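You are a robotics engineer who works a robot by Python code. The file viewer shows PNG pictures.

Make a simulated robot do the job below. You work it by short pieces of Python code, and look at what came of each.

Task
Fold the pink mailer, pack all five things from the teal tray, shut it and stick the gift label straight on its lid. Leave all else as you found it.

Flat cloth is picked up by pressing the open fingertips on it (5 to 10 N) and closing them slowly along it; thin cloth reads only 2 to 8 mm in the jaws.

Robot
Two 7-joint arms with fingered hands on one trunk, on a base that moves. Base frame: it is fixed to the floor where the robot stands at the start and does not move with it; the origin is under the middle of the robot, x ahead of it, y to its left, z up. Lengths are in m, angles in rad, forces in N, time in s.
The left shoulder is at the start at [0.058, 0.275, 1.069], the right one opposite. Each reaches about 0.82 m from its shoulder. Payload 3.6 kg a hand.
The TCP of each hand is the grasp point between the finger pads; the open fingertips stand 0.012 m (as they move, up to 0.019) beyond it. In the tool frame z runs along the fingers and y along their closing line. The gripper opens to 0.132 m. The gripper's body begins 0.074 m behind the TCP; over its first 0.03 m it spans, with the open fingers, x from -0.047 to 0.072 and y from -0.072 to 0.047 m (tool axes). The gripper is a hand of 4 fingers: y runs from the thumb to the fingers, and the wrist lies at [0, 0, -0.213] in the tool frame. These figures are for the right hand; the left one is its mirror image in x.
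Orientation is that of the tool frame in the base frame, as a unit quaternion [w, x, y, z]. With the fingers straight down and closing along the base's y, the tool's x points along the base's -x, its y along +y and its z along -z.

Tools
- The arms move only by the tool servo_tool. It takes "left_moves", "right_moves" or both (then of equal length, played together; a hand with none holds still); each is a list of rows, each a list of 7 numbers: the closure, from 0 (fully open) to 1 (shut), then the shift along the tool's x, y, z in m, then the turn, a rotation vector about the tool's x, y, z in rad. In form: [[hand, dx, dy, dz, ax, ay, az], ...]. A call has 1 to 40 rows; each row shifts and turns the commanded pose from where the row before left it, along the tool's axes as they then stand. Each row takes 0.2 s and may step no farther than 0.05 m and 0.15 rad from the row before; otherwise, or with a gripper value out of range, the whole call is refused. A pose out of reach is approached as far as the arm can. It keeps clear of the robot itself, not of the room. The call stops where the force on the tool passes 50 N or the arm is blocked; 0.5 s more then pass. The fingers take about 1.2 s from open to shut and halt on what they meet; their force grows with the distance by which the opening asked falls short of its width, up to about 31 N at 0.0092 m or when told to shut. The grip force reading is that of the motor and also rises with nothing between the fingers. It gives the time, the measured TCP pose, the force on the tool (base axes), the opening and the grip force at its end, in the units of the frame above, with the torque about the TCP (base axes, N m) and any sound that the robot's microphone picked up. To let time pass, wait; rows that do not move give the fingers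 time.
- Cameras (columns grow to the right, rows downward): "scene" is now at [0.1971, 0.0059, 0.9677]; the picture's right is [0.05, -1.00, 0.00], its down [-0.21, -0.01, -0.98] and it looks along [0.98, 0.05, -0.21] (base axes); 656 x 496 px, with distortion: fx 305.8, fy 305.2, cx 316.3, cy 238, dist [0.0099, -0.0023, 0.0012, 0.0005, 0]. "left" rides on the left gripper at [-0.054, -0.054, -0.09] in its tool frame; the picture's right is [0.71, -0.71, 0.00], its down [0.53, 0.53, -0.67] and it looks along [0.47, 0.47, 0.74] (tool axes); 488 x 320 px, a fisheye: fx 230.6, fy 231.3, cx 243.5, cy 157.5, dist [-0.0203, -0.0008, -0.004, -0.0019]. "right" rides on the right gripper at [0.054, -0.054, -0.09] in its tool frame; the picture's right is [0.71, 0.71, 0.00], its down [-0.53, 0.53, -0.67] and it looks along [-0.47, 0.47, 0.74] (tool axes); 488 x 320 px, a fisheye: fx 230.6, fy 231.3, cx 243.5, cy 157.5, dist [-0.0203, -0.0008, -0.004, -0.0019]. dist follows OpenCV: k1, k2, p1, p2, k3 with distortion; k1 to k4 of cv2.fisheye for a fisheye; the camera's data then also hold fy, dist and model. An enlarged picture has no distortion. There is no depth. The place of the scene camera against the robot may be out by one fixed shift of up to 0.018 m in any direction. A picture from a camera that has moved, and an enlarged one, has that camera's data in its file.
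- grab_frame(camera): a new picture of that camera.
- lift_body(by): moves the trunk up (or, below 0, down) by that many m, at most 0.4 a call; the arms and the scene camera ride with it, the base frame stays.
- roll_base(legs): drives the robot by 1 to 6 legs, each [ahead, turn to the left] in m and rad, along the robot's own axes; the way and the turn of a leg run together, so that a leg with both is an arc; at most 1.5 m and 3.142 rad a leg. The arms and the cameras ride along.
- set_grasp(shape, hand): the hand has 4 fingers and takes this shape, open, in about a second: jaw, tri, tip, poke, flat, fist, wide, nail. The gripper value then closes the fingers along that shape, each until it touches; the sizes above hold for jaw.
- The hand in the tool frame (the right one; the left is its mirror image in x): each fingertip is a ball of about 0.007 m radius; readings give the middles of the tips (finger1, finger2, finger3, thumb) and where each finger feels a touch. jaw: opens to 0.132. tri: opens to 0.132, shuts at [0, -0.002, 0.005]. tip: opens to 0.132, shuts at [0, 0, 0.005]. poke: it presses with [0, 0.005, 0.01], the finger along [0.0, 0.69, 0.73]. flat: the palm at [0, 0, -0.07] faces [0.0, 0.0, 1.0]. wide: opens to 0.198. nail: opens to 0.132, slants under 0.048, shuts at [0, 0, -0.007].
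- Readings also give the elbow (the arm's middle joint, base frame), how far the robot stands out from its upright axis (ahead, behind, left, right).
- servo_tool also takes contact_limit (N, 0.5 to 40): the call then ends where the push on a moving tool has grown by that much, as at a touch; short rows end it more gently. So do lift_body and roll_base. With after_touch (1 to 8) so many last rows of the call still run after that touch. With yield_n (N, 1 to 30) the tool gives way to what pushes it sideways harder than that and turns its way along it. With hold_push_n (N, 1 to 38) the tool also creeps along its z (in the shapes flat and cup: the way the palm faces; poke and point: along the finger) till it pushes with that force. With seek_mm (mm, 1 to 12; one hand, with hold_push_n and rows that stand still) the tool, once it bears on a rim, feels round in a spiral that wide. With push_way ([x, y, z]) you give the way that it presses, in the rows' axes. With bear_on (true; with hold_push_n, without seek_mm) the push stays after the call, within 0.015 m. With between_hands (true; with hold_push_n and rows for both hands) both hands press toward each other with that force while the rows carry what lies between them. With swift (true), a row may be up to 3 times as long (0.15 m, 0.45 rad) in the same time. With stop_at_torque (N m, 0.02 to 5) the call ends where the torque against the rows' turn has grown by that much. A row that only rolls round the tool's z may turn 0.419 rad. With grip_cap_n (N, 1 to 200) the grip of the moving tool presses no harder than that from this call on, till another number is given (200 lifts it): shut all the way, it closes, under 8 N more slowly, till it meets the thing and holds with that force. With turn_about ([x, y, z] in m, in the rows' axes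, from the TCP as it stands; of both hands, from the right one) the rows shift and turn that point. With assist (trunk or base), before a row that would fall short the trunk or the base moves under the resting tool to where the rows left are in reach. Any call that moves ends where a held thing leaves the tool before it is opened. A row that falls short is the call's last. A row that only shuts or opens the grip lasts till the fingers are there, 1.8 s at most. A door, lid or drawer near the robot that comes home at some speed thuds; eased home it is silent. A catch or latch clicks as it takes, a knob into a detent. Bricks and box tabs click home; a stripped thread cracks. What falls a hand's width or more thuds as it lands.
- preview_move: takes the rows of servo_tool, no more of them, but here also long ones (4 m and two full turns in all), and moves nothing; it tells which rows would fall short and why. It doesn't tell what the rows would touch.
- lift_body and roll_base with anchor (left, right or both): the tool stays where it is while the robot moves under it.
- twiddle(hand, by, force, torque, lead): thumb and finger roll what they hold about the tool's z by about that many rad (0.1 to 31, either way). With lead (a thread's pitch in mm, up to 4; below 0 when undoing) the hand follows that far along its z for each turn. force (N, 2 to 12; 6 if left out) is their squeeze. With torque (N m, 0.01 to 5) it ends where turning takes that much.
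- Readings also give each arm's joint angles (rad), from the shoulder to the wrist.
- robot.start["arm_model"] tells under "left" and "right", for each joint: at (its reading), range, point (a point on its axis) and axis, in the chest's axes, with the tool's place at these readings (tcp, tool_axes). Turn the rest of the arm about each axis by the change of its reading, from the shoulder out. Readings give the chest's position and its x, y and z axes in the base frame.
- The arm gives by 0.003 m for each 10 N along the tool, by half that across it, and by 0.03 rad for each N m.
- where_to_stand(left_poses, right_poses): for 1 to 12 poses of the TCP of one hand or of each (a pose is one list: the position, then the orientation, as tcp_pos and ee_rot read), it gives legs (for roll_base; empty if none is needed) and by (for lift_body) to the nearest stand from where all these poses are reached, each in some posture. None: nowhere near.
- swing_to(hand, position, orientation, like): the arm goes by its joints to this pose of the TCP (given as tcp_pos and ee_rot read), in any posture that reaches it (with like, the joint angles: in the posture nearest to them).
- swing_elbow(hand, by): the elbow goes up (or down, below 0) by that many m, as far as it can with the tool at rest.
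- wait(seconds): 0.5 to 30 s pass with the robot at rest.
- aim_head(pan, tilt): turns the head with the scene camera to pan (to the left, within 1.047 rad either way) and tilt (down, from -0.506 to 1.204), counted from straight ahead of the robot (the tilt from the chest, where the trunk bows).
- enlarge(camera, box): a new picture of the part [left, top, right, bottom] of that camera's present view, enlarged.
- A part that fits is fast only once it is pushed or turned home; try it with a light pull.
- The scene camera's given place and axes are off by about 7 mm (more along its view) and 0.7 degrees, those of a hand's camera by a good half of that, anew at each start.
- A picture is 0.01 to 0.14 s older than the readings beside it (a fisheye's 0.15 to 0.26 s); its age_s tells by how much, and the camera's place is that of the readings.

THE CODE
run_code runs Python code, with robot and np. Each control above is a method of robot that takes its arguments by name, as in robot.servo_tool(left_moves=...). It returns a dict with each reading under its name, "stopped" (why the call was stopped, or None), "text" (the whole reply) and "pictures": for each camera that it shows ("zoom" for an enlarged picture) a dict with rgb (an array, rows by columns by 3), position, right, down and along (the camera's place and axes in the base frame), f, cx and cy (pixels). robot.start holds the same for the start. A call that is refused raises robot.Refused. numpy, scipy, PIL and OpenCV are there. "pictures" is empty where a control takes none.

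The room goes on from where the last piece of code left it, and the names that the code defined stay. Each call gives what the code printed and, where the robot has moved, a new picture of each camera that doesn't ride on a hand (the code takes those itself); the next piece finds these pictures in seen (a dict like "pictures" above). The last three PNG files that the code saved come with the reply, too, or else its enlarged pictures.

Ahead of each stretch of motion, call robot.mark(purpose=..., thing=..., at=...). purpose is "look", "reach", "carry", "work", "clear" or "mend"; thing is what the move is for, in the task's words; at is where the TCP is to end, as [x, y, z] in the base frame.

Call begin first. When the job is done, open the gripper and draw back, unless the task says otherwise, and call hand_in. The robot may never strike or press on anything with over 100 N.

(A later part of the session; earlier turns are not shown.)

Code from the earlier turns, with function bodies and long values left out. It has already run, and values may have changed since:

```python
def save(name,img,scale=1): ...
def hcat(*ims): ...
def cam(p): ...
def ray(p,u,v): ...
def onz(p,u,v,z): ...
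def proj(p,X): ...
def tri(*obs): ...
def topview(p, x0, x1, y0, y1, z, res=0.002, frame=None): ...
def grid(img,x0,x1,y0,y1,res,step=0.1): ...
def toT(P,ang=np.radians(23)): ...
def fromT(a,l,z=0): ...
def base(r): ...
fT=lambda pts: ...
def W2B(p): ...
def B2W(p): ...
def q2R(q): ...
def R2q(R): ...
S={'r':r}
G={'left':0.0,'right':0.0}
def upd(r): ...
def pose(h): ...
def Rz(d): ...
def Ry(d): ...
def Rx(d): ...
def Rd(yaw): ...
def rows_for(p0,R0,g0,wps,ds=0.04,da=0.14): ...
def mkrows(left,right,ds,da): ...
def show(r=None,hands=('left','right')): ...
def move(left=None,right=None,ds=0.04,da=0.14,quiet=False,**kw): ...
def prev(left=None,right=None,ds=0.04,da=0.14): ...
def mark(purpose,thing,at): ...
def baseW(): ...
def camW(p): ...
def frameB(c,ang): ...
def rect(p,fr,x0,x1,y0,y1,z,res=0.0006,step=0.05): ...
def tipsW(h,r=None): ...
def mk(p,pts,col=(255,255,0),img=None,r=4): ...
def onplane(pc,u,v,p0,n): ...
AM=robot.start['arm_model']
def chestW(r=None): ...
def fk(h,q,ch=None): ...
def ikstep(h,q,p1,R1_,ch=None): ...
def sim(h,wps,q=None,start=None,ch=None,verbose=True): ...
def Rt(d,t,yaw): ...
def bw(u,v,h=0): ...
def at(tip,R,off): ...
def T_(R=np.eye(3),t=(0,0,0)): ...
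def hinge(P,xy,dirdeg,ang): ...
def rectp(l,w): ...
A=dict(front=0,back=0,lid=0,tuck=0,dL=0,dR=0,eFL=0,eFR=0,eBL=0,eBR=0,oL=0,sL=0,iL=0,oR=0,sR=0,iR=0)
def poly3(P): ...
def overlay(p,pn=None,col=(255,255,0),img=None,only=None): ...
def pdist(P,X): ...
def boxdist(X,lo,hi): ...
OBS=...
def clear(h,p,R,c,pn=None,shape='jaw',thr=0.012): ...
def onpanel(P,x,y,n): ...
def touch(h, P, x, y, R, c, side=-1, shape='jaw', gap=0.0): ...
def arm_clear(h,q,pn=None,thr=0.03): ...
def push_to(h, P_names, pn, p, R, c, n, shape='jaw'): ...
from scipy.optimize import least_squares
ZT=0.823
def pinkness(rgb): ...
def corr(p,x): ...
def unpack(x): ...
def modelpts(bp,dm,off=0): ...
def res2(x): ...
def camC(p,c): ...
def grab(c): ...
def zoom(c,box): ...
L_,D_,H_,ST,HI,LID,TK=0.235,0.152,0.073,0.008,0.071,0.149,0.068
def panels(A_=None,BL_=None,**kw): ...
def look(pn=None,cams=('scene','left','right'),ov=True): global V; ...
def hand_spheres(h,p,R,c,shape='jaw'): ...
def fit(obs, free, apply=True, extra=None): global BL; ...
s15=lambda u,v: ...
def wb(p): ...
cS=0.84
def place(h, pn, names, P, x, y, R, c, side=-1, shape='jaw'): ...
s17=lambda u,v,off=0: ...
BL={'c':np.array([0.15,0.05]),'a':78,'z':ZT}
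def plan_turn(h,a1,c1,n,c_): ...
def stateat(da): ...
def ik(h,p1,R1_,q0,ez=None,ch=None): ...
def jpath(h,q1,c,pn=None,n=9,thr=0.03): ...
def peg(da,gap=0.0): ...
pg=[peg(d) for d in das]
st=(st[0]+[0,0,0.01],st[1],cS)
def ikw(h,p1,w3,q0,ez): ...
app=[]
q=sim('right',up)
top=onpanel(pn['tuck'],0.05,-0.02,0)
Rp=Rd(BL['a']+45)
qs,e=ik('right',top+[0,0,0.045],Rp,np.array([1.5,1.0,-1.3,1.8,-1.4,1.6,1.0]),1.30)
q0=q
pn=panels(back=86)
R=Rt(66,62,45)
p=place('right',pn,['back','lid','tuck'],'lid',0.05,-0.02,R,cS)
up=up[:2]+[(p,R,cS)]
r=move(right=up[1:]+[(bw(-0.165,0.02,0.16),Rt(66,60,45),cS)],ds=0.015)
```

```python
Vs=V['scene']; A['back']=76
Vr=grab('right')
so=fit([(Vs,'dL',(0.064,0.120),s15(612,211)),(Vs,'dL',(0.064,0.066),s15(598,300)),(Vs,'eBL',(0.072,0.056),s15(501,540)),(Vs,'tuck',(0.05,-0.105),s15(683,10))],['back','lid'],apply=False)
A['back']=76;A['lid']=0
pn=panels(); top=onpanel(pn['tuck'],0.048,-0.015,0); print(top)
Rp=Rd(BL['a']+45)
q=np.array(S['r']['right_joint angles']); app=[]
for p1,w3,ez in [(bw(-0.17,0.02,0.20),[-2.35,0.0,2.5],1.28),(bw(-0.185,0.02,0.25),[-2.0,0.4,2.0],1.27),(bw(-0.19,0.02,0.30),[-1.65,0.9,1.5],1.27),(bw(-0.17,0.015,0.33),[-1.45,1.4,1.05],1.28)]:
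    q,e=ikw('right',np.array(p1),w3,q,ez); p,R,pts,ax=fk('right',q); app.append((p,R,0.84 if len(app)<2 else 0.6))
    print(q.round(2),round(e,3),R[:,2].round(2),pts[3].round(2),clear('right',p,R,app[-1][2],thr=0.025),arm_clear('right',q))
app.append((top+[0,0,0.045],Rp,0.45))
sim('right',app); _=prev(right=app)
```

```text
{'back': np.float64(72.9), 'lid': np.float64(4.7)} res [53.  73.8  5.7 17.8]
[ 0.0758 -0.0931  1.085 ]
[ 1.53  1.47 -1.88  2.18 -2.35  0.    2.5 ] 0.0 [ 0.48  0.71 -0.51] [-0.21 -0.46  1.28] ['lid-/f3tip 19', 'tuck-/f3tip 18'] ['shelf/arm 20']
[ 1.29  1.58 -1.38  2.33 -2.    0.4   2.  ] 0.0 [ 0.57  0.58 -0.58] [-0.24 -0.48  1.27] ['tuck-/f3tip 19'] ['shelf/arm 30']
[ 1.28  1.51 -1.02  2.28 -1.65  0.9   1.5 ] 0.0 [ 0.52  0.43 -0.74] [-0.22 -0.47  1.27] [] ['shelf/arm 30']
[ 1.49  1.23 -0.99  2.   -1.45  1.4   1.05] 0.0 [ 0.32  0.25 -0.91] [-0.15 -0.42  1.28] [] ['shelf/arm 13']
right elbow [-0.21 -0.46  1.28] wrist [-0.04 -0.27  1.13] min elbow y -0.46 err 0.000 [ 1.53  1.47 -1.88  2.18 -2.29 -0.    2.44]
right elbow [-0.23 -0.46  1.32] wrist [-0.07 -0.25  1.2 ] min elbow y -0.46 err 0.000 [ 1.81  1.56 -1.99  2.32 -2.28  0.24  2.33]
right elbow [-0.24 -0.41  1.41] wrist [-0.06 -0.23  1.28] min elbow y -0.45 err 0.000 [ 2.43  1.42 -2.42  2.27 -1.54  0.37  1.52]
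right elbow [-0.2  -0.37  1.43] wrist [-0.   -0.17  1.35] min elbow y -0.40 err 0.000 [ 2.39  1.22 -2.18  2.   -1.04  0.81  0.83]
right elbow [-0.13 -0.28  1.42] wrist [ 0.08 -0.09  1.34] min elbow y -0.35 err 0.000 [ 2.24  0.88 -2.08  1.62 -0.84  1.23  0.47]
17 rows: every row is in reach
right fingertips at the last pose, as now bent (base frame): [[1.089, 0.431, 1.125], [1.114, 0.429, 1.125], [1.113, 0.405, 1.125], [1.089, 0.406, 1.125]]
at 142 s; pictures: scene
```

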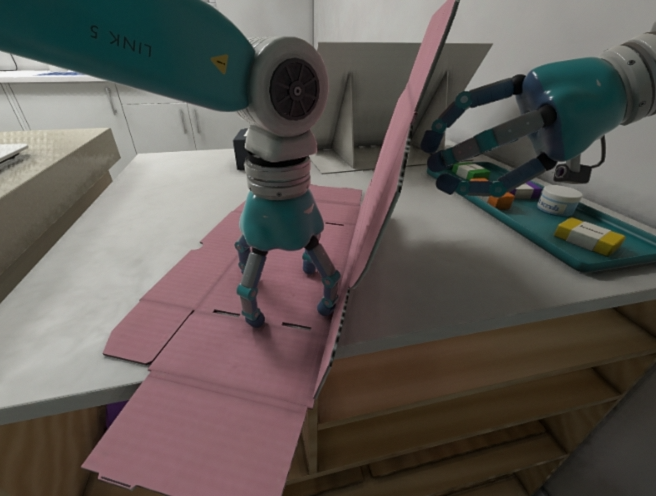

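```python
OBS['shelf']=([-0.75,-0.62,1.41],[0.7,-0.38,1.8])
q0=np.array(S['r']['right_joint angles'])
for p1,w3,ez in [(bw(-0.215,0.03,0.31),[-1.7,1.1,1.45],1.20),(bw(-0.20,0.02,0.32),[-1.7,1.0,1.45],1.22)]:
    qv,e=ikw('right',np.array(p1),w3,np.array([1.0,1.3,-0.8,2.2,0,0,0]),ez); print(qv.round(2),e)
    jpath('right',qv,cS,n=7,thr=0.04)
    pv,Rv,_,_=fk('right',qv)
    sim('right',[(top+[0,0,0.05],Rp,0.45),(top,Rp,0.45)],q=qv,start=(pv,Rv))
```

```text
[ 0.76  1.42 -0.37  2.35 -1.7   1.1   1.45] 6.861251083913522e-11
0.00 [ 0.061 -0.114  0.984] [ 0.35  0.79 -0.5 ] elb [-0.17 -0.43  1.29] ['lid-/f3tip 24', 'tuck-/f3 31'] []
0.17 [ 0.082 -0.09   1.009] [ 0.45  0.75 -0.49] elb [-0.17 -0.44  1.27] ['lid+/f3 -8', 'tuck-/f3 -8'] []
0.33 [ 0.092 -0.08   1.037] [ 0.51  0.7  -0.49] elb [-0.18 -0.45  1.25] ['lid+/th -9', 'tuck+/th -8'] []
0.50 [ 0.092 -0.084  1.066] [ 0.55  0.65 -0.52] elb [-0.19 -0.46  1.23] ['lid+/f1tip 2', 'tuck-/f2 -7'] []
0.67 [ 0.082 -0.1    1.092] [ 0.57  0.59 -0.57] elb [-0.2  -0.46  1.22] ['lid-/f1tip 34', 'tuck-/thtip -8'] []
0.83 [ 0.061 -0.123  1.115] [ 0.58  0.53 -0.63] elb [-0.22 -0.47  1.21] ['tuck-/f2tip 13'] []
1.00 [ 0.031 -0.154  1.133] [ 0.57  0.45 -0.69] elb [-0.24 -0.48  1.2 ] [] []
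right elbow [-0.07 -0.32  1.25] wrist [ 0.08 -0.09  1.35] min elbow y -0.47 err 0.000 [ 1.49  0.82 -0.91  1.61 -1.48  1.92  0.76]
right elbow [-0.07 -0.33  1.22] wrist [ 0.08 -0.09  1.3 ] min elbow y -0.33 err 0.000 [ 1.4   0.82 -0.95  1.67 -1.55  1.84  0.76]
[ 0.89  1.45 -0.53  2.31 -1.7   1.    1.45] 1.6933863404482037e-11
0.00 [ 0.061 -0.114  0.984] [ 0.35  0.79 -0.5 ] elb [-0.17 -0.43  1.29] ['lid-/f3tip 24', 'tuck-/f3 31'] []
0.17 [ 0.084 -0.094  1.011] [ 0.45  0.75 -0.48] elb [-0.17 -0.44  1.27] ['lid+/f3tip -8', 'tuck-/f3 -5'] []
0.33 [ 0.096 -0.086  1.041] [ 0.52  0.7  -0.49] elb [-0.18 -0.45  1.26] ['lid-/f1tip -5', 'tuck+/f2 -9'] []
0.50 [ 0.099 -0.09   1.07 ] [ 0.57  0.65 -0.51] elb [-0.19 -0.45  1.24] ['lid+/f1tip 6', 'tuck+/f2 -8'] []
0.67 [ 0.091 -0.102  1.098] [ 0.59  0.59 -0.55] elb [-0.2  -0.46  1.23] ['lid-/f1tip 38', 'tuck+/f2 -8'] []
0.83 [ 0.073 -0.12   1.123] [ 0.59  0.54 -0.6 ] elb [-0.22 -0.47  1.23] ['tuck-/f2tip 8'] []
1.00 [ 0.047 -0.144  1.143] [ 0.58  0.47 -0.66] elb [-0.23 -0.48  1.22] [] []
right elbow [-0.07 -0.32  1.26] wrist [ 0.08 -0.09  1.35] min elbow y -0.47 err 0.000 [ 1.53  0.85 -0.97  1.61 -1.44  1.88  0.75]
right elbow [-0.07 -0.33  1.23] wrist [ 0.08 -0.09  1.3 ] min elbow y -0.33 err 0.000 [ 1.44  0.85 -1.01  1.67 -1.51  1.8   0.76]
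at 142 s; pictures: none, as the robot has not moved
```

```python
mark('reach','top flap of the mailer lid, to turn the blank',top)
r=move(right=app[:2],ds=0.03,da=0.1)
if r['right_joint angles'][5]>0.1:
    r=upd(robot.swing_elbow(hand='right',by=-0.12)); show(r,('right',))
    sim('right',app[2:]); _=prev(right=app[2:])
```

```text
t 143.6 stopped: None
right p [ 0.0511 -0.1305  1.0714] z [ 0.57  0.59 -0.57] y [-0.76  0.64 -0.1 ] F [-0.2  0.5 -0.2] gap 0.0215 gf 0.0 elb [-0.23 -0.46  1.32] q [ 1.78  1.57 -1.96  2.33 -2.26  0.24  2.29]
  > left_touch: [[-0.0536, 0.0001, 0.0118], [-0.0003, 0.0515, 0.0136], [0.0527, -0.0002, 0.0128], -]
  > right joints allow a turn about the tool's z of: [0.873, -5.934]
  > stops so far: 1
t 145.8 stopped: None
right p [ 0.051  -0.13    1.0714] z [ 0.57  0.59 -0.57] y [-0.77  0.64 -0.1 ] F [-0.5  0.2 -0.3] gap 0.0215 gf 0.0 elb [-0.25 -0.49  1.2 ] q [ 0.77  1.47 -0.74  2.31 -1.87  0.62  1.8 ]
  > left_touch: [[-0.0514, 0.0004, 0.0135], [0.0012, 0.0527, 0.013], [0.0497, 0.0, 0.0133], -]
  > stops so far: 1
right elbow [-0.22 -0.47  1.24] wrist [-0.06 -0.23  1.28] min elbow y -0.48 err 0.000 [ 1.09  1.44 -0.77  2.27 -1.67  1.02  1.48]
right elbow [-0.14 -0.41  1.26] wrist [-0.   -0.17  1.35] min elbow y -0.46 err 0.000 [ 1.41  1.2  -0.88  2.   -1.48  1.47  1.05]
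right elbow [-0.08 -0.33  1.27] wrist [ 0.08 -0.09  1.34] min elbow y -0.39 err 0.000 [ 1.58  0.88 -1.06  1.62 -1.4   1.81  0.74]
12 rows: every row is in reach
right fingertips at the last pose, as now bent (base frame): [[1.087, 0.43, 1.126], [1.111, 0.429, 1.126], [1.111, 0.405, 1.126], [1.087, 0.405, 1.126]]
at 146 s; pictures: scene
```

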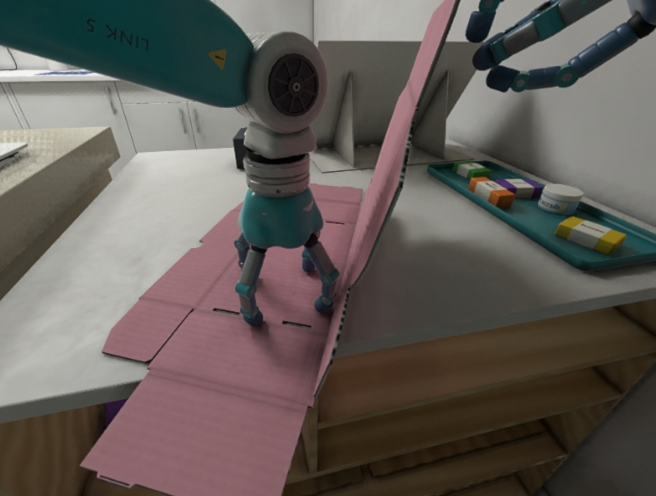

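```python
r=move(right=app[2:],ds=0.035)
look(cams=('scene','right'))
```

```text
t 148.7 stopped: None
right p [ 0.0784 -0.0913  1.1311] z [ 0. -0. -1.] y [-0.94 -0.34 -0.  ] F [ 0.1 -0.6  0.8] gap 0.0715 gf 0.0 elb [-0.07 -0.32  1.27] q [ 1.59  0.88 -1.08  1.61 -1.4   1.8   0.74]
  > left_touch: [[-0.0503, 0.0003, 0.0126], [-0.0008, 0.0523, 0.0126], [0.0493, 0.0003, 0.0127], -]
  > right joints allow a turn about the tool's z of: [2.269, -3.665]
  > stops so far: 1
at 149 s; pictures: scene, a.png, b.png
```

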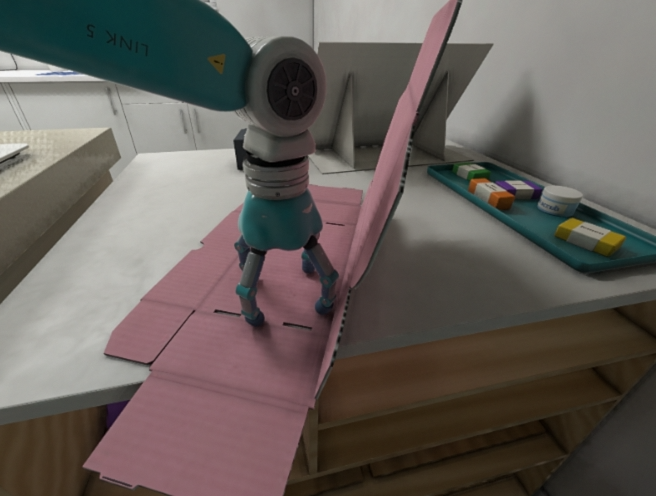

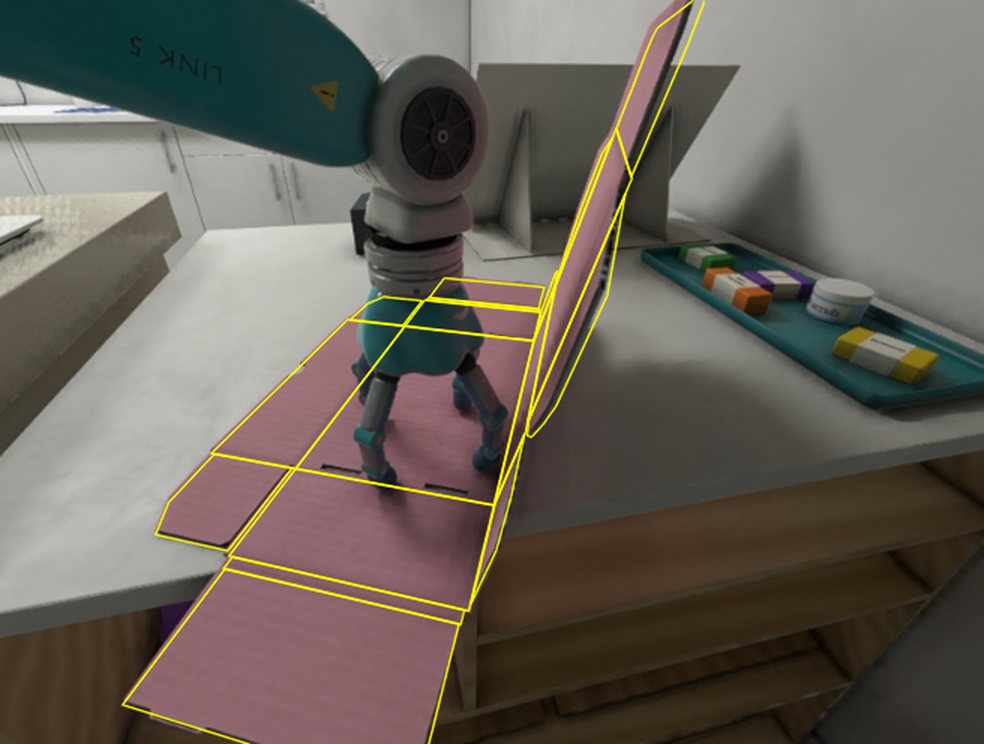

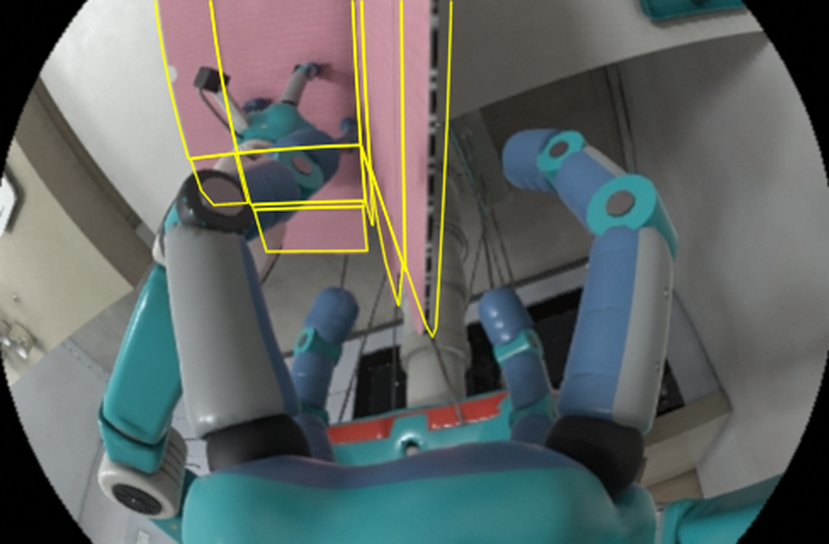

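```python
gp=top+Rz(BL['a'])@[0.003,0,0]
mark('reach','top flap of the mailer lid, to turn the blank',gp)
r=move(right=[(gp,Rp,0.55,3),(gp,Rp,1.0)],grip_cap_n=20); print(r['right_fingertips'])
pl=pose('left')[0]
Lw=[(pl+[0,0.002,0.015],None,0.4),(np.array([0.03,0.13,0.875]),Rd(90),0.7),(np.array([0.0,0.15,0.885]),Rd(135),0.7)]
sim('left',Lw)
mark('clear','pink mailer base',Lw[-1][0])
r=move(left=Lw)
look(cams=('scene','right'))
```

```text
t 153.3 stopped: None
right p [ 0.0762 -0.091   1.0827] z [-0.  0. -1.] y [-0.94 -0.34  0.  ] F [0.9 1.  0.8] gap 0.0052 gf 20.4 elb [-0.08 -0.33  1.26] q [ 1.55  0.9  -1.18  1.67 -1.42  1.67  0.75]
  > left_touch: [[-0.0512, 0.0006, 0.0132], [-0.0001, 0.0496, 0.013], [0.0513, -0.0002, 0.013], -]
  > right_touch: [[0.005, -0.0023, 0.0044], [-0.0018, 0.0044, 0.0039], [-0.0072, 0.0029, 0.0096], [0.0016, -0.0046, 0.0038]]
  > right joints allow a turn about the tool's z of: [2.269, -3.665]
  > stops so far: 1
[[0.0085, 0.0, 0.0044], [-0.0006, 0.0083, 0.0049], [-0.0082, 0.0007, 0.0047], [-0.0002, -0.0062, 0.0044]]
left elbow [-0.05  0.29  1.16] wrist [0.08 0.05 1.06] min elbow y 0.29 err 0.000 [ 1.48  0.12 -1.59  1.03 -1.55  1.24  0.46]
left elbow [-0.03  0.39  1.19] wrist [0.03 0.13 1.09] min elbow y 0.31 err 0.000 [ 1.49  0.46 -1.62  1.59 -1.62  1.21  1.44]
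left elbow [-0.04  0.42  1.2 ] wrist [-0.    0.15  1.1 ] min elbow y 0.40 err 0.000 [ 1.49  0.55 -1.61  1.77 -1.67  1.23  2.32]
t 156.4 stopped: None
left p [0.0007 0.1507 0.8741] z [-0.   -0.01 -1.  ] y [-0.71 -0.71  0.01] F [ 0.   0.  -0.2] gap 0.0391 gf 0.1 elb [-0.04  0.42  1.19] q [ 1.45  0.55 -1.6   1.76 -1.7   1.23  2.32]
  > right_touch: [[0.0048, -0.0021, 0.0035], [-0.0018, 0.0052, 0.0044], [-0.0062, 0.0022, 0.01], [0.0018, -0.0041, 0.0039]]
  > left joints allow a turn about the tool's z of: [5.236, -0.698]
  > stops so far: 1
at 156 s; pictures: scene, a.png, b.png
```

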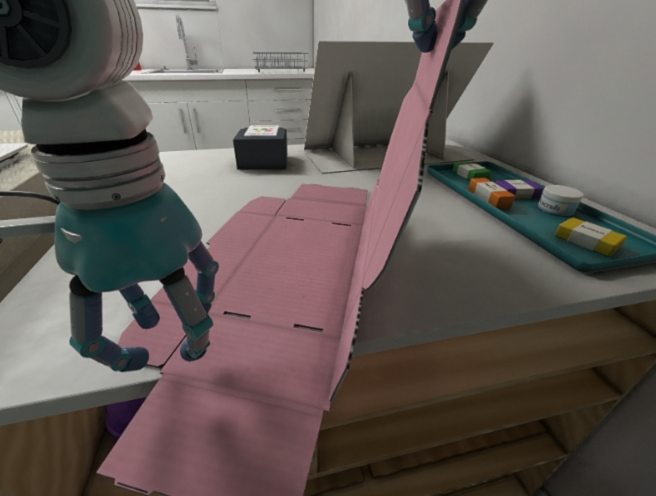

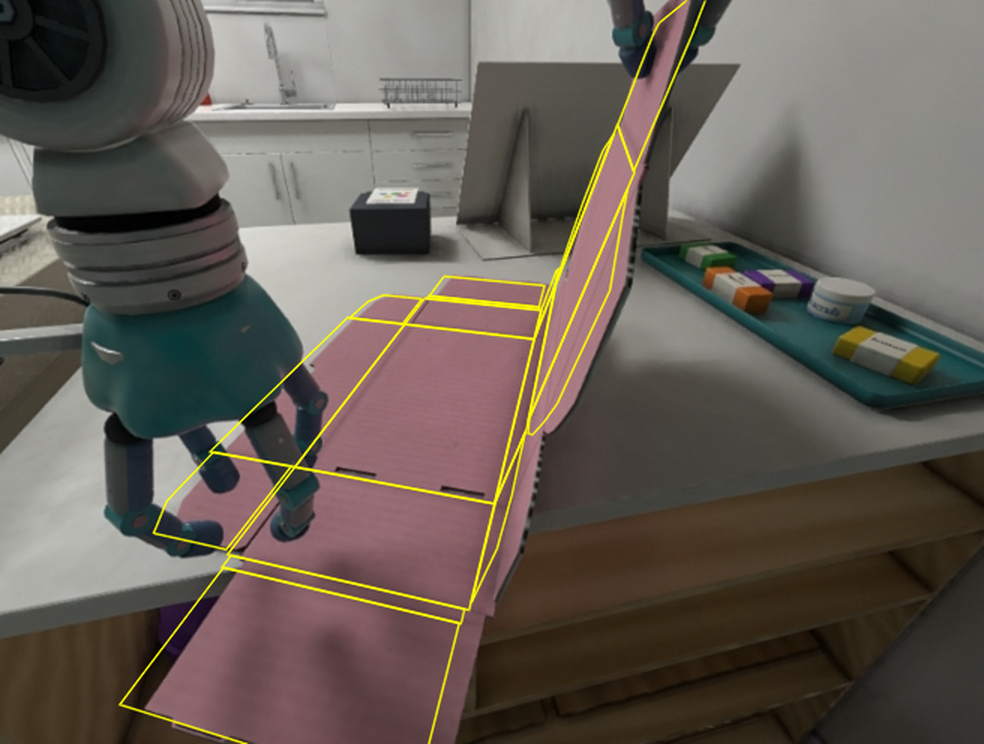

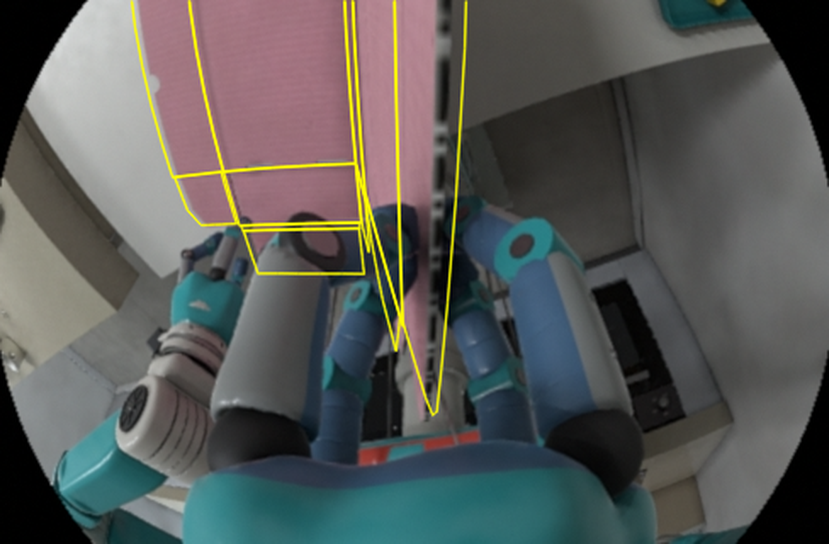

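```python
Vs=V['scene']
so=fit([(Vs,'iL',(HI,-0.0725),s15(146,709)),(Vs,'oL',(0.075,0.076),s15(494,615)),(Vs,'iR',(HI,-0.0725),s15(549,285)),(Vs,'iR',(HI,0.0725),s15(450,276)),(Vs,'oL',(0.075,-0.076),s15(243,559))],['cx','cy','a'])
A['back']=76;A['lid']=4;A['tuck']=8
ph,Rh0=pose('right'); off=wb(ph); print(off); yaw0=np.degrees(np.arctan2(-Rh0[0,1],Rh0[1,1]))
a0=BL['a'];c0=BL['c'].copy();c1=np.array([0.045,0.075]); turn=[];states=[]
for a,f in [(a0+6,0.3),(a0+18,0.62),(a0+35,0.88),(a0+55,1),(135,1),(150,1),(165,1),(180,1)]:
    c=c0+(c1-c0)*f; turn.append((np.r_[c,ZT+0.001]+Rz(a)@off,Rd(yaw0+a-a0),1.0)); states.append({'c':c,'a':a,'z':ZT})
    pn=panels(BL_=states[-1]); X=np.vstack([poly3(P) for P in pn.values()]); print(round(a),turn[-1][0],X.min(0).round(2),X.max(0).round(2),clear('left',*pose('left'),0.7,pn,thr=0.03))
sim('right',turn); prev(right=turn)
mark('work','turn the mailer blank so its front faces me',turn[-1][0])
r=move(right=turn[:4],ds=0.015,da=0.07)
look(panels(BL_=states[3]),cams=('scene','right'))
```

```text
{'cx': np.float64(144.6), 'cy': np.float64(18.2), 'a': np.float64(65.8)} res [1.7 2.  1.1 0.3 2.2]
[-0.1282  0.016   0.2624]
72 [ 0.0594 -0.0816  1.0864] [-0.17 -0.13  0.82] [0.4  0.22 1.11] []
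84 [ 0.0531 -0.0723  1.0864] [-0.19 -0.08  0.82] [0.36 0.21 1.11] []
101 [ 0.0652 -0.0608  1.0864] [-0.22 -0.08  0.82] [0.34 0.24 1.11] []
121 [ 0.0969 -0.0433  1.0864] [-0.23 -0.13  0.82] [0.32 0.29 1.11] []
135 [ 0.1244 -0.027   1.0864] [-0.2  -0.17  0.82] [0.29 0.32 1.11] []
150 [ 0.1481 -0.003   1.0864] [-0.16 -0.2   0.82] [0.24 0.35 1.11] []
165 [0.1647 0.0264 1.0864] [-0.14 -0.21  0.82] [0.2  0.36 1.11] []
180 [0.1732 0.059  1.0864] [-0.1  -0.2   0.82] [0.17 0.35 1.11] []
right elbow [-0.08 -0.33  1.26] wrist [ 0.06 -0.08  1.3 ] min elbow y -0.33 err 0.000 [ 1.55  0.9  -1.17  1.74 -1.41  1.67  0.71]
right elbow [-0.08 -0.33  1.26] wrist [ 0.05 -0.07  1.3 ] min elbow y -0.33 err 0.000 [ 1.55  0.88 -1.16  1.76 -1.41  1.68  0.54]
right elbow [-0.07 -0.31  1.26] wrist [ 0.07 -0.06  1.3 ] min elbow y -0.32 err 0.000 [ 1.56  0.83 -1.16  1.69 -1.43  1.69  0.23]
right elbow [-0.06 -0.29  1.26] wrist [ 0.1  -0.04  1.3 ] min elbow y -0.31 err 0.000 [ 1.58  0.73 -1.16  1.51 -1.46  1.71 -0.2 ]
right elbow [-0.05 -0.26  1.26] wrist [ 0.12 -0.03  1.3 ] min elbow y -0.27 err 0.000 [ 1.6   0.64 -1.17  1.34 -1.49  1.71 -0.53]
right elbow [-0.04 -0.22  1.26] wrist [ 0.15 -0.    1.3 ] min elbow y -0.24 err 0.000 [ 1.64  0.52 -1.18  1.14 -1.51  1.71 -0.87]
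right elbow [-0.04 -0.17  1.26] wrist [0.16 0.03 1.3 ] min elbow y -0.20 err 0.000 [ 1.68  0.39 -1.19  0.93 -1.52  1.71 -1.21]
right elbow [-0.05 -0.13  1.26] wrist [0.17 0.06 1.3 ] min elbow y -0.15 err 0.000 [ 1.73  0.24 -1.2   0.71 -1.53  1.7  -1.54]
17 rows: every row is in reach
right fingertips at the last pose, as now bent (base frame): [[1.069, 0.232, 1.079], [1.065, 0.242, 1.079], [1.075, 0.247, 1.079], [1.079, 0.237, 1.08]]
t 160.7 stopped: None
right p [ 0.0964 -0.0424  1.0868] z [-0.  0. -1.] y [-0.26 -0.97 -0.  ] F [1.9 0.8 3.7] gap 0.005 gf 20.3 elb [-0.06 -0.29  1.25] q [ 1.58  0.73 -1.16  1.51 -1.46  1.71 -0.2 ]
  > right_touch: [[0.0047, -0.0017, 0.0047], [-0.002, 0.0057, 0.004], [-0.0052, 0.0033, 0.0096], [0.0023, -0.0039, 0.0039]]
  > right joints allow a turn about the tool's z of: [3.142, -2.793]
  > stops so far: 1
at 161 s; pictures: scene, a.png, b.png
```

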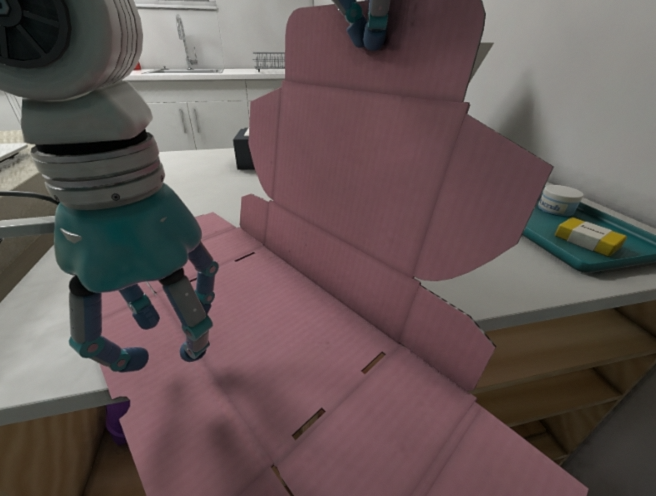

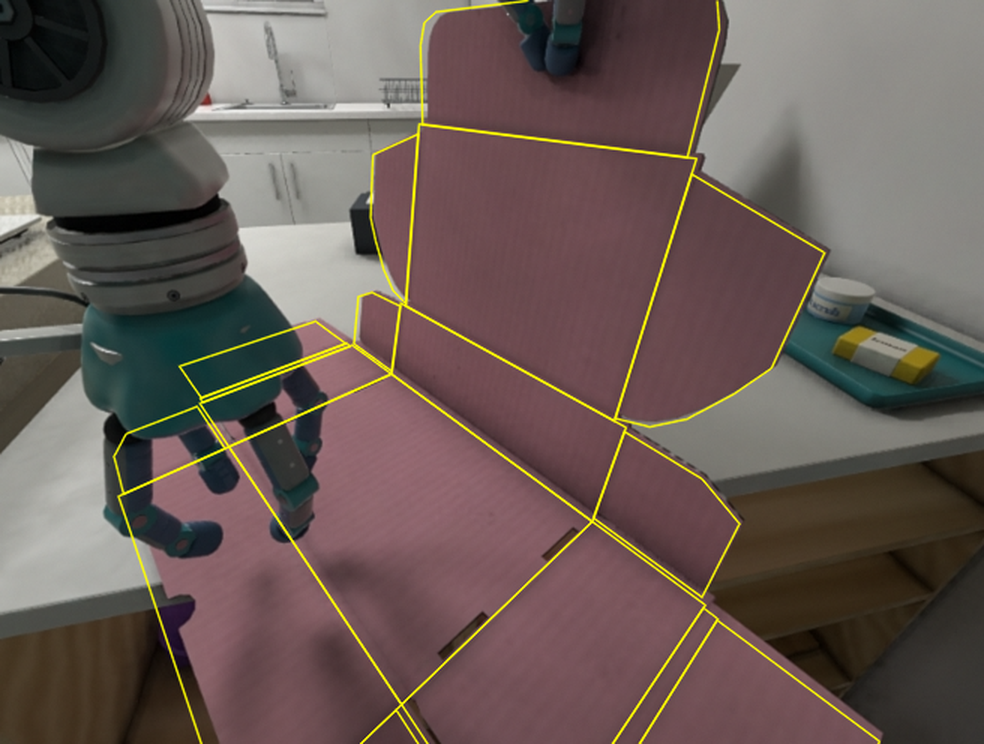

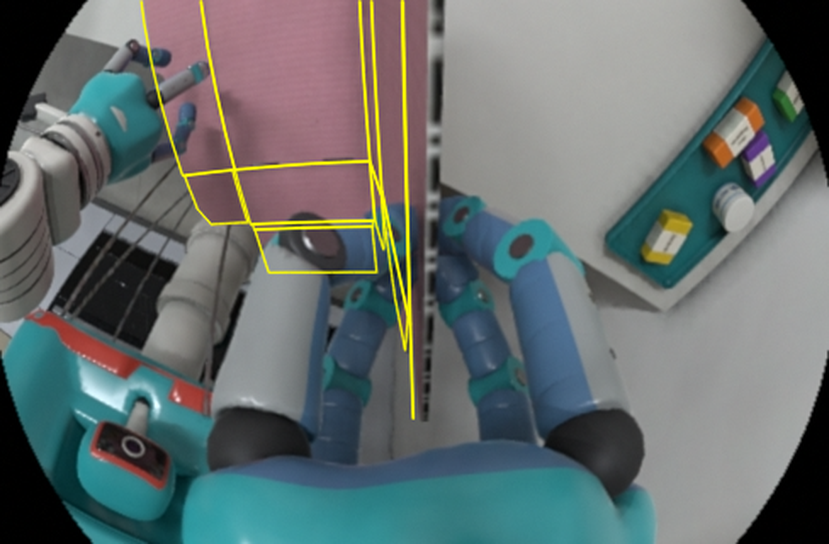

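```python
rest=[(w[0]+np.array([-0.008,-0.003,0.0012])*min(1,(i+1)/2),w[1],1.0) for i,w in enumerate(turn[4:])]
r=move(right=rest,ds=0.015,da=0.08)
BL={'c':np.array([0.04,0.072]),'a':180,'z':ZT}
r=upd(robot.aim_head(pan=-0.05,tilt=0.72))
look()
```

```text
t 164.4 stopped: None
right p [0.1639 0.0583 1.0859] z [-0.01 -0.   -1.  ] y [ 0.7  -0.72 -0.  ] F [-0.3  0.2  0.5] gap 0.0041 gf 19.6 elb [-0.04 -0.14  1.26] q [ 1.72  0.28 -1.2   0.8  -1.52  1.72 -1.48]
  > right_touch: [[0.0049, -0.0022, 0.0047], [-0.0018, 0.0051, 0.0052], [-0.0046, 0.0031, 0.0093], [0.0016, -0.004, 0.0044]]
  > right joints allow a turn about the tool's z of: [4.363, -1.396]
  > stops so far: 1
at 166 s; pictures: scene, a.png, b.png
```

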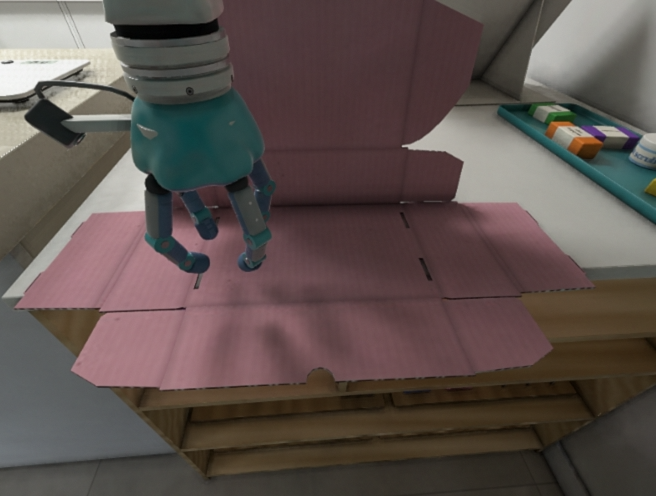

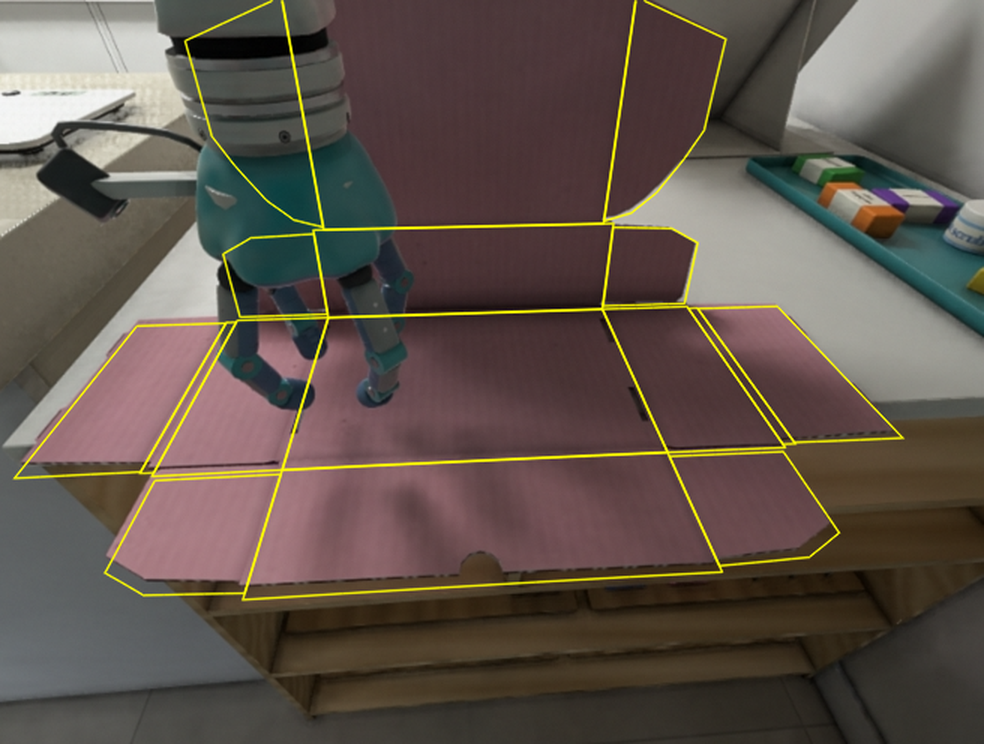

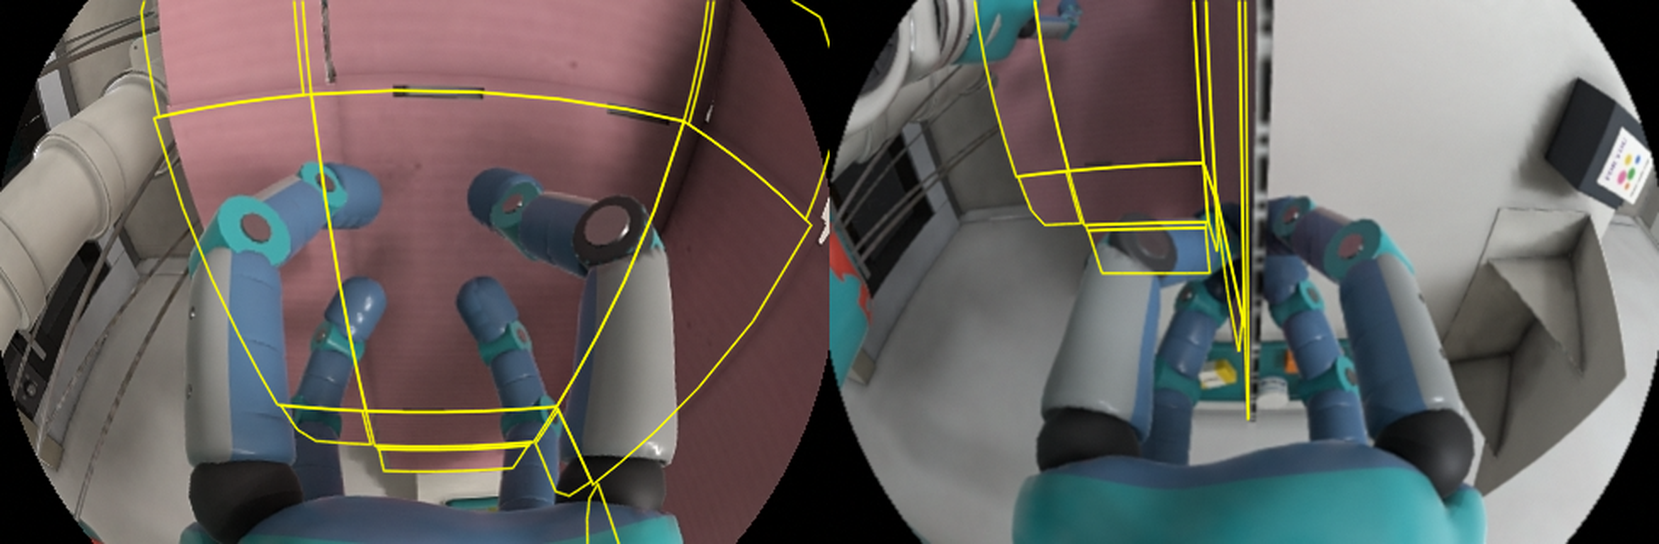

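```python
Vs=V['scene']
so=fit([(Vs,'iL',(HI,-0.0725),s15(891,432)),(Vs,'iL',(HI,0.0725),s15(778,304)),(Vs,'iR',(HI,0.0725),s15(23,462)),(Vs,'iR',(HI,-0.0725),s15(138,320)),(Vs,'front',(H_,-0.1175),s15(242,585)),(Vs,'front',(H_,0.1175),s15(712,561)),(Vs,'base',(D_/2,0.1175),s15(664,447)),(Vs,'base',(D_/2,-0.1175),s15(279,463)),(Vs,'eBL',(0.072,0.056),s15(694,242)),(Vs,'dL',(0.064,0.120),s15(723,36))],['cx','cy','a','back','lid'])
cH=0.7
h5=bw(-0.02,0.0,0.012); Rh=Rd(BL['a']-45)
Lw=[(h5+[-0.01,0.012,0.02],Rh,cH),(h5+[0,0,0.003],Rh,cH)]
qL=sim('left',Lw); prev(left=Lw); print(clear('left',h5,Rh,cH,panels(back=86,lid=0,front=137),thr=0.02),arm_clear('left',qL,panels(back=86,lid=0)))
mark('work','hold the mailer base down',h5)
r=move(left=Lw,quiet=True)
r=upd(robot.servo_tool(left_moves=[[cH,0,0,0,0,0,0]]*4,hold_push_n=22,bear_on=True)); show(r,('left',))
look(cams=('scene',))
```

```text
{'cx': np.float64(46.0), 'cy': np.float64(73.3), 'a': np.float64(179.5), 'back': np.float64(77.6), 'lid': np.float64(2.5)} res [2.7 2.9 3.2 1.7 0.5 0.4 2.2 2.6 1.5 0.8]
left elbow [-0.04  0.34  1.16] wrist [0.06 0.09 1.07] min elbow y 0.34 err 0.000 [ 1.45  0.28 -1.58  1.3  -1.63  1.24  2.1 ]
left elbow [-0.04  0.32  1.15] wrist [0.07 0.07 1.05] min elbow y 0.32 err 0.000 [ 1.43  0.2  -1.58  1.17 -1.62  1.23  2.04]
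4 rows: every row is in reach
left fingertips at the last pose, as now bent (base frame): [[1.2, 0.259, 0.832], [1.186, 0.294, 0.832], [1.152, 0.279, 0.832], [1.165, 0.244, 0.832]]
['base+/f1tip -0', 'front+/f1 0', 'back+/f3 16', 'lid+/body 18', 'table/f1tip 3'] ['lid/arm 27', 'tuck/arm 26']
t 168.1 stopped: None
left p [0.0628 0.0738 0.8349] z [ 0. -0. -1.] y [-0.71 -0.71 -0.  ] F [-3.5  5.1 22.7] gap 0.041 gf 0.0 elb [-0.04  0.32  1.15] q [ 1.42  0.21 -1.58  1.18 -1.63  1.23  2.05]
  > left_touch: [[-0.0259, 0.0, 0.0123], [-0.0004, 0.0266, 0.0121], [0.0244, -0.0004, 0.0118], [0.0003, -0.0289, 0.0115]]
  > right_touch: [[0.0049, -0.0019, 0.0047], [-0.0015, 0.0046, 0.005], [-0.0057, 0.0025, 0.0084], [0.0018, -0.0037, 0.0046]]
  > left joints allow a turn about the tool's z of: [4.887, -0.873]
  > stops so far: 1
at 168 s; pictures: scene, a.png
```

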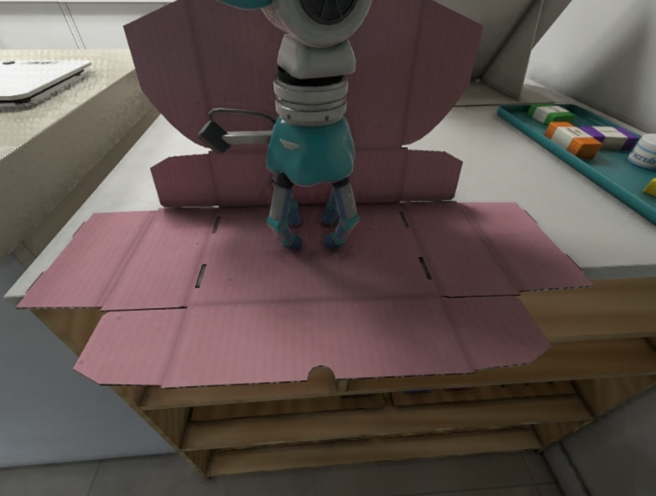

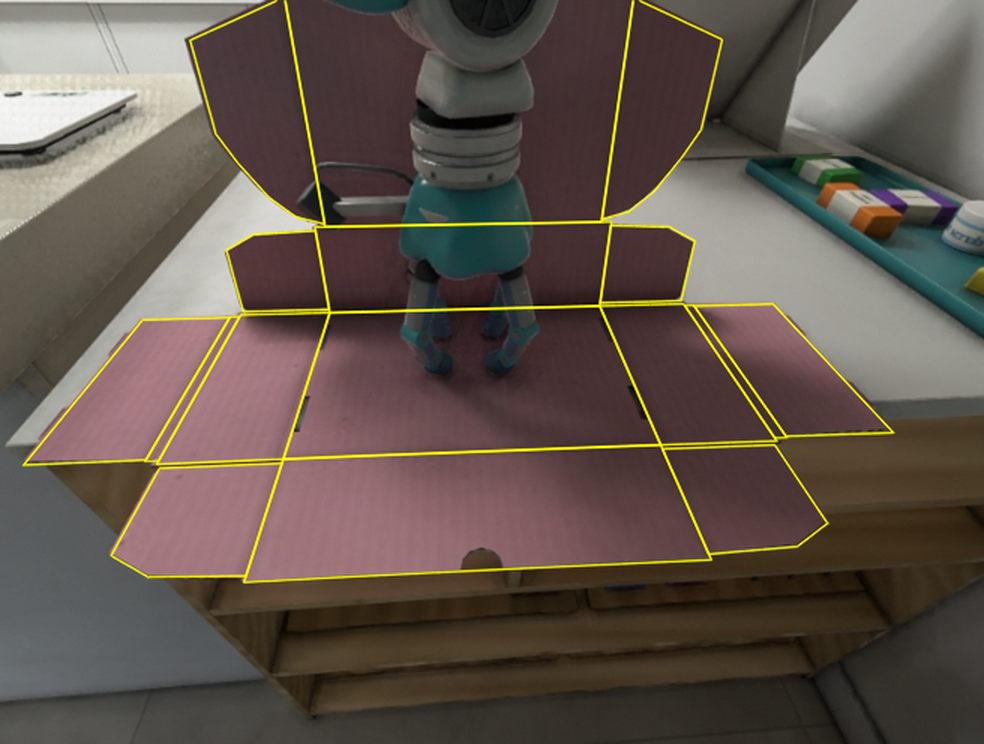

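```python
A.update(back=79,lid=1,tuck=3)
ph,Rh0=pose('right')
rel=[(ph+[-0.022,0,0.001],Rh0,1.0,2),(ph+[-0.022,0,0.001],Rh0,0.6,2),(ph+[-0.015,-0.005,0.045],Rh0,0.6)]
fw=[]
for th,s,d,t in [(0,0.058,38,84),(20,0.055,38,80),(45,0.048,38,74),(70,0.045,38,68),(95,0.047,36,62),(115,0.05,34,58),(133,0.052,32,54)]:
    pn=panels(front=th); R=Rt(d,t,d+90); p=place('right',pn,['front','eFL'],'front',s,0.025,R,cS)
    fw.append((p,R,cS)); print(th,p,clear('right',p,R,cS,pn,thr=0.012))
def hh(wr,wl=None):
    Xr,rr_,Nr=hand_spheres('right',*wr); Xl,rl,Nl=hand_spheres('left',*(wl or (*pose('left'),G['left'])))
    D=np.linalg.norm(Xr[:,None]-Xl[None],axis=2)-rr_[:,None]-rl[None]; i,j=np.unravel_index(D.argmin(),D.shape); return 'R%s/L%s %.0f'%(Nr[i],Nl[j],D[i,j]*1000)
print(hh(fw[-1]))
p0,R0,_=fw[0]
tr=[(np.array([0.12,-0.08,1.14]),Rd(195),0.7),(np.array([0.02,-0.12,1.04]),Rt(45,25,165),cS),(np.array([-0.09,-0.07,0.9]),Rt(45,60,140),cS),(p0+[-0.045,-0.035,0.03],Rt(40,78,130),cS),(p0+[-0.04,-0.03,-0.004],R0,cS),(p0+[0,0,-0.004],R0,cS)]
def check(h,wps,pn=None,q=None,thr=0.02):
    prv=None
    for w in wps:
        q=sim(h,[w],q=q,start=prv); prv=w[:2]
        print('     ',np.round(w[0],3),clear(h,w[0],w[1],w[2],pn,thr=thr),arm_clear(h,q,pn),hh(w[:3]) if h=='right' else hh((*pose('right'),G['right']),w[:3]))
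    return q
q=check('right',rel[2:]+tr); sim('right',fw,q=q,start=tr[-1][:2]); _=prev(right=rel+tr+fw)
```

```text
0 [-0.0882  0.0495  0.7707] ['front-/th -0', 'eFL+/cam 12']
20 [-0.0954  0.0495  0.8046] ['front-/th -0']
45 [-0.0851  0.0494  0.836 ] ['front-/th -0']
70 [-0.0669  0.0493  0.8575] ['front-/thtip 0']
95 [-0.0496  0.0491  0.8719] ['front-/f1tip 0']
115 [-0.0297  0.049   0.8779] ['front-/f1tip 0']
133 [-0.01    0.0488  0.8753] ['front-/f1tip -0']
Rf1tip/Lf2 10
right elbow [-0.05 -0.15  1.28] wrist [0.15 0.05 1.34] min elbow y -0.15 err 0.000 [ 1.77  0.34 -1.16  0.88 -1.49  1.78 -1.43]
      [0.146 0.053 1.131] ['tuck+/f1tip 9'] [] Rthtip/Lwrist 50
right elbow [-0.07 -0.29  1.28] wrist [ 0.12 -0.08  1.35] min elbow y -0.29 err 0.000 [ 1.64  0.77 -1.12  1.36 -1.43  1.81 -0.88]
      [ 0.12 -0.08  1.14] [] [] Rthtip/Lwrist 113
right elbow [-0.17 -0.44  1.22] wrist [-0.04 -0.18  1.23] min elbow y -0.44 err 0.000 [ 1.17  1.28 -1.    2.25 -1.69  1.21 -0.07]
      [ 0.02 -0.12  1.04] [] [] Rth/Lwrist 125
right elbow [-0.49 -0.19  0.91] wrist [-0.22 -0.2   1.01] min elbow y -0.47 err 0.001 [-0.46  0.01 -0.09  2.47 -2.4   1.26 -0.86]
      [-0.09 -0.07  0.9 ] [] [] Rthtip/Lf2 138
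right elbow [-0.56 -0.17  0.94] wrist [-0.29 -0.12  0.85] min elbow y -0.17 err 0.000 [-0.69  0.04 -0.41  1.99 -1.73  0.5  -1.69]
      [-0.133  0.014  0.801] ['front-/thtip 15'] [] Rthtip/Lf2 148
right elbow [-0.54 -0.14  0.93] wrist [-0.29 -0.11  0.79] min elbow y -0.14 err 0.000 [-0.66 -0.08 -0.31  1.75 -1.32  0.63 -2.18]
      [-0.128  0.019  0.767] [] [] Rthtip/Lf2 157
right elbow [-0.51 -0.13  0.92] wrist [-0.25 -0.08  0.79] min elbow y -0.14 err 0.000 [-0.54 -0.13 -0.35  1.68 -1.39  0.54 -2.12]
      [-0.088  0.049  0.767] ['front-/th 3', 'eFL+/cam 9'] [] Rthtip/Lf2 119
right elbow [-0.51 -0.13  0.92] wrist [-0.26 -0.08  0.79] min elbow y -0.13 err 0.000 [-0.55 -0.12 -0.36  1.69 -1.4   0.53 -2.1 ]
right elbow [-0.52 -0.17  0.92] wrist [-0.26 -0.08  0.84] min elbow y -0.17 err 0.000 [-0.57  0.   -0.5   1.9  -1.79  0.36 -1.62]
right elbow [-0.53 -0.1   0.94] wrist [-0.25 -0.08  0.89] min elbow y -0.10 err 0.000 [-0.67 -0.22 -0.4   2.07 -2.3   0.65 -1.3 ]
right elbow [-0.51 -0.05  0.95] wrist [-0.22 -0.07  0.94] min elbow y -0.05 err 0.000 [-0.66 -0.38 -0.38  2.17 -2.59  0.87 -1.15]
right elbow [-0.49 -0.05  0.94] wrist [-0.2  -0.06  0.97] min elbow y -0.05 err 0.002 [-0.57 -0.4  -0.42  2.22 -2.86  0.97 -0.9 ]
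right elbow [-0.47 -0.06  0.93] wrist [-0.18 -0.07  0.97] min elbow y -0.06 err 0.024 [-0.47 -0.4  -0.35  2.2  -2.86  1.04 -0.85]
right elbow [-0.44 -0.06  0.92] wrist [-0.16 -0.08  0.97] min elbow y -0.06 err 0.042 [-0.36 -0.4  -0.27  2.15 -2.86  1.1  -0.8 ]
35 rows: right hand would fall short: row 31, 33, 34, 35 (row 31: the arm would meet the robot's body; short by 0.011 m and 0.035 rad; another posture of the arm reaches the last pose; with assist the robot looks for a place from which the rows are in reach)
right fingertips at the last pose, as now bent (base frame): [[1.222, 0.322, 0.871], [1.23, 0.322, 0.865], [1.235, 0.314, 0.871], [1.226, 0.316, 0.877]]
at 168 s; pictures: scene
```

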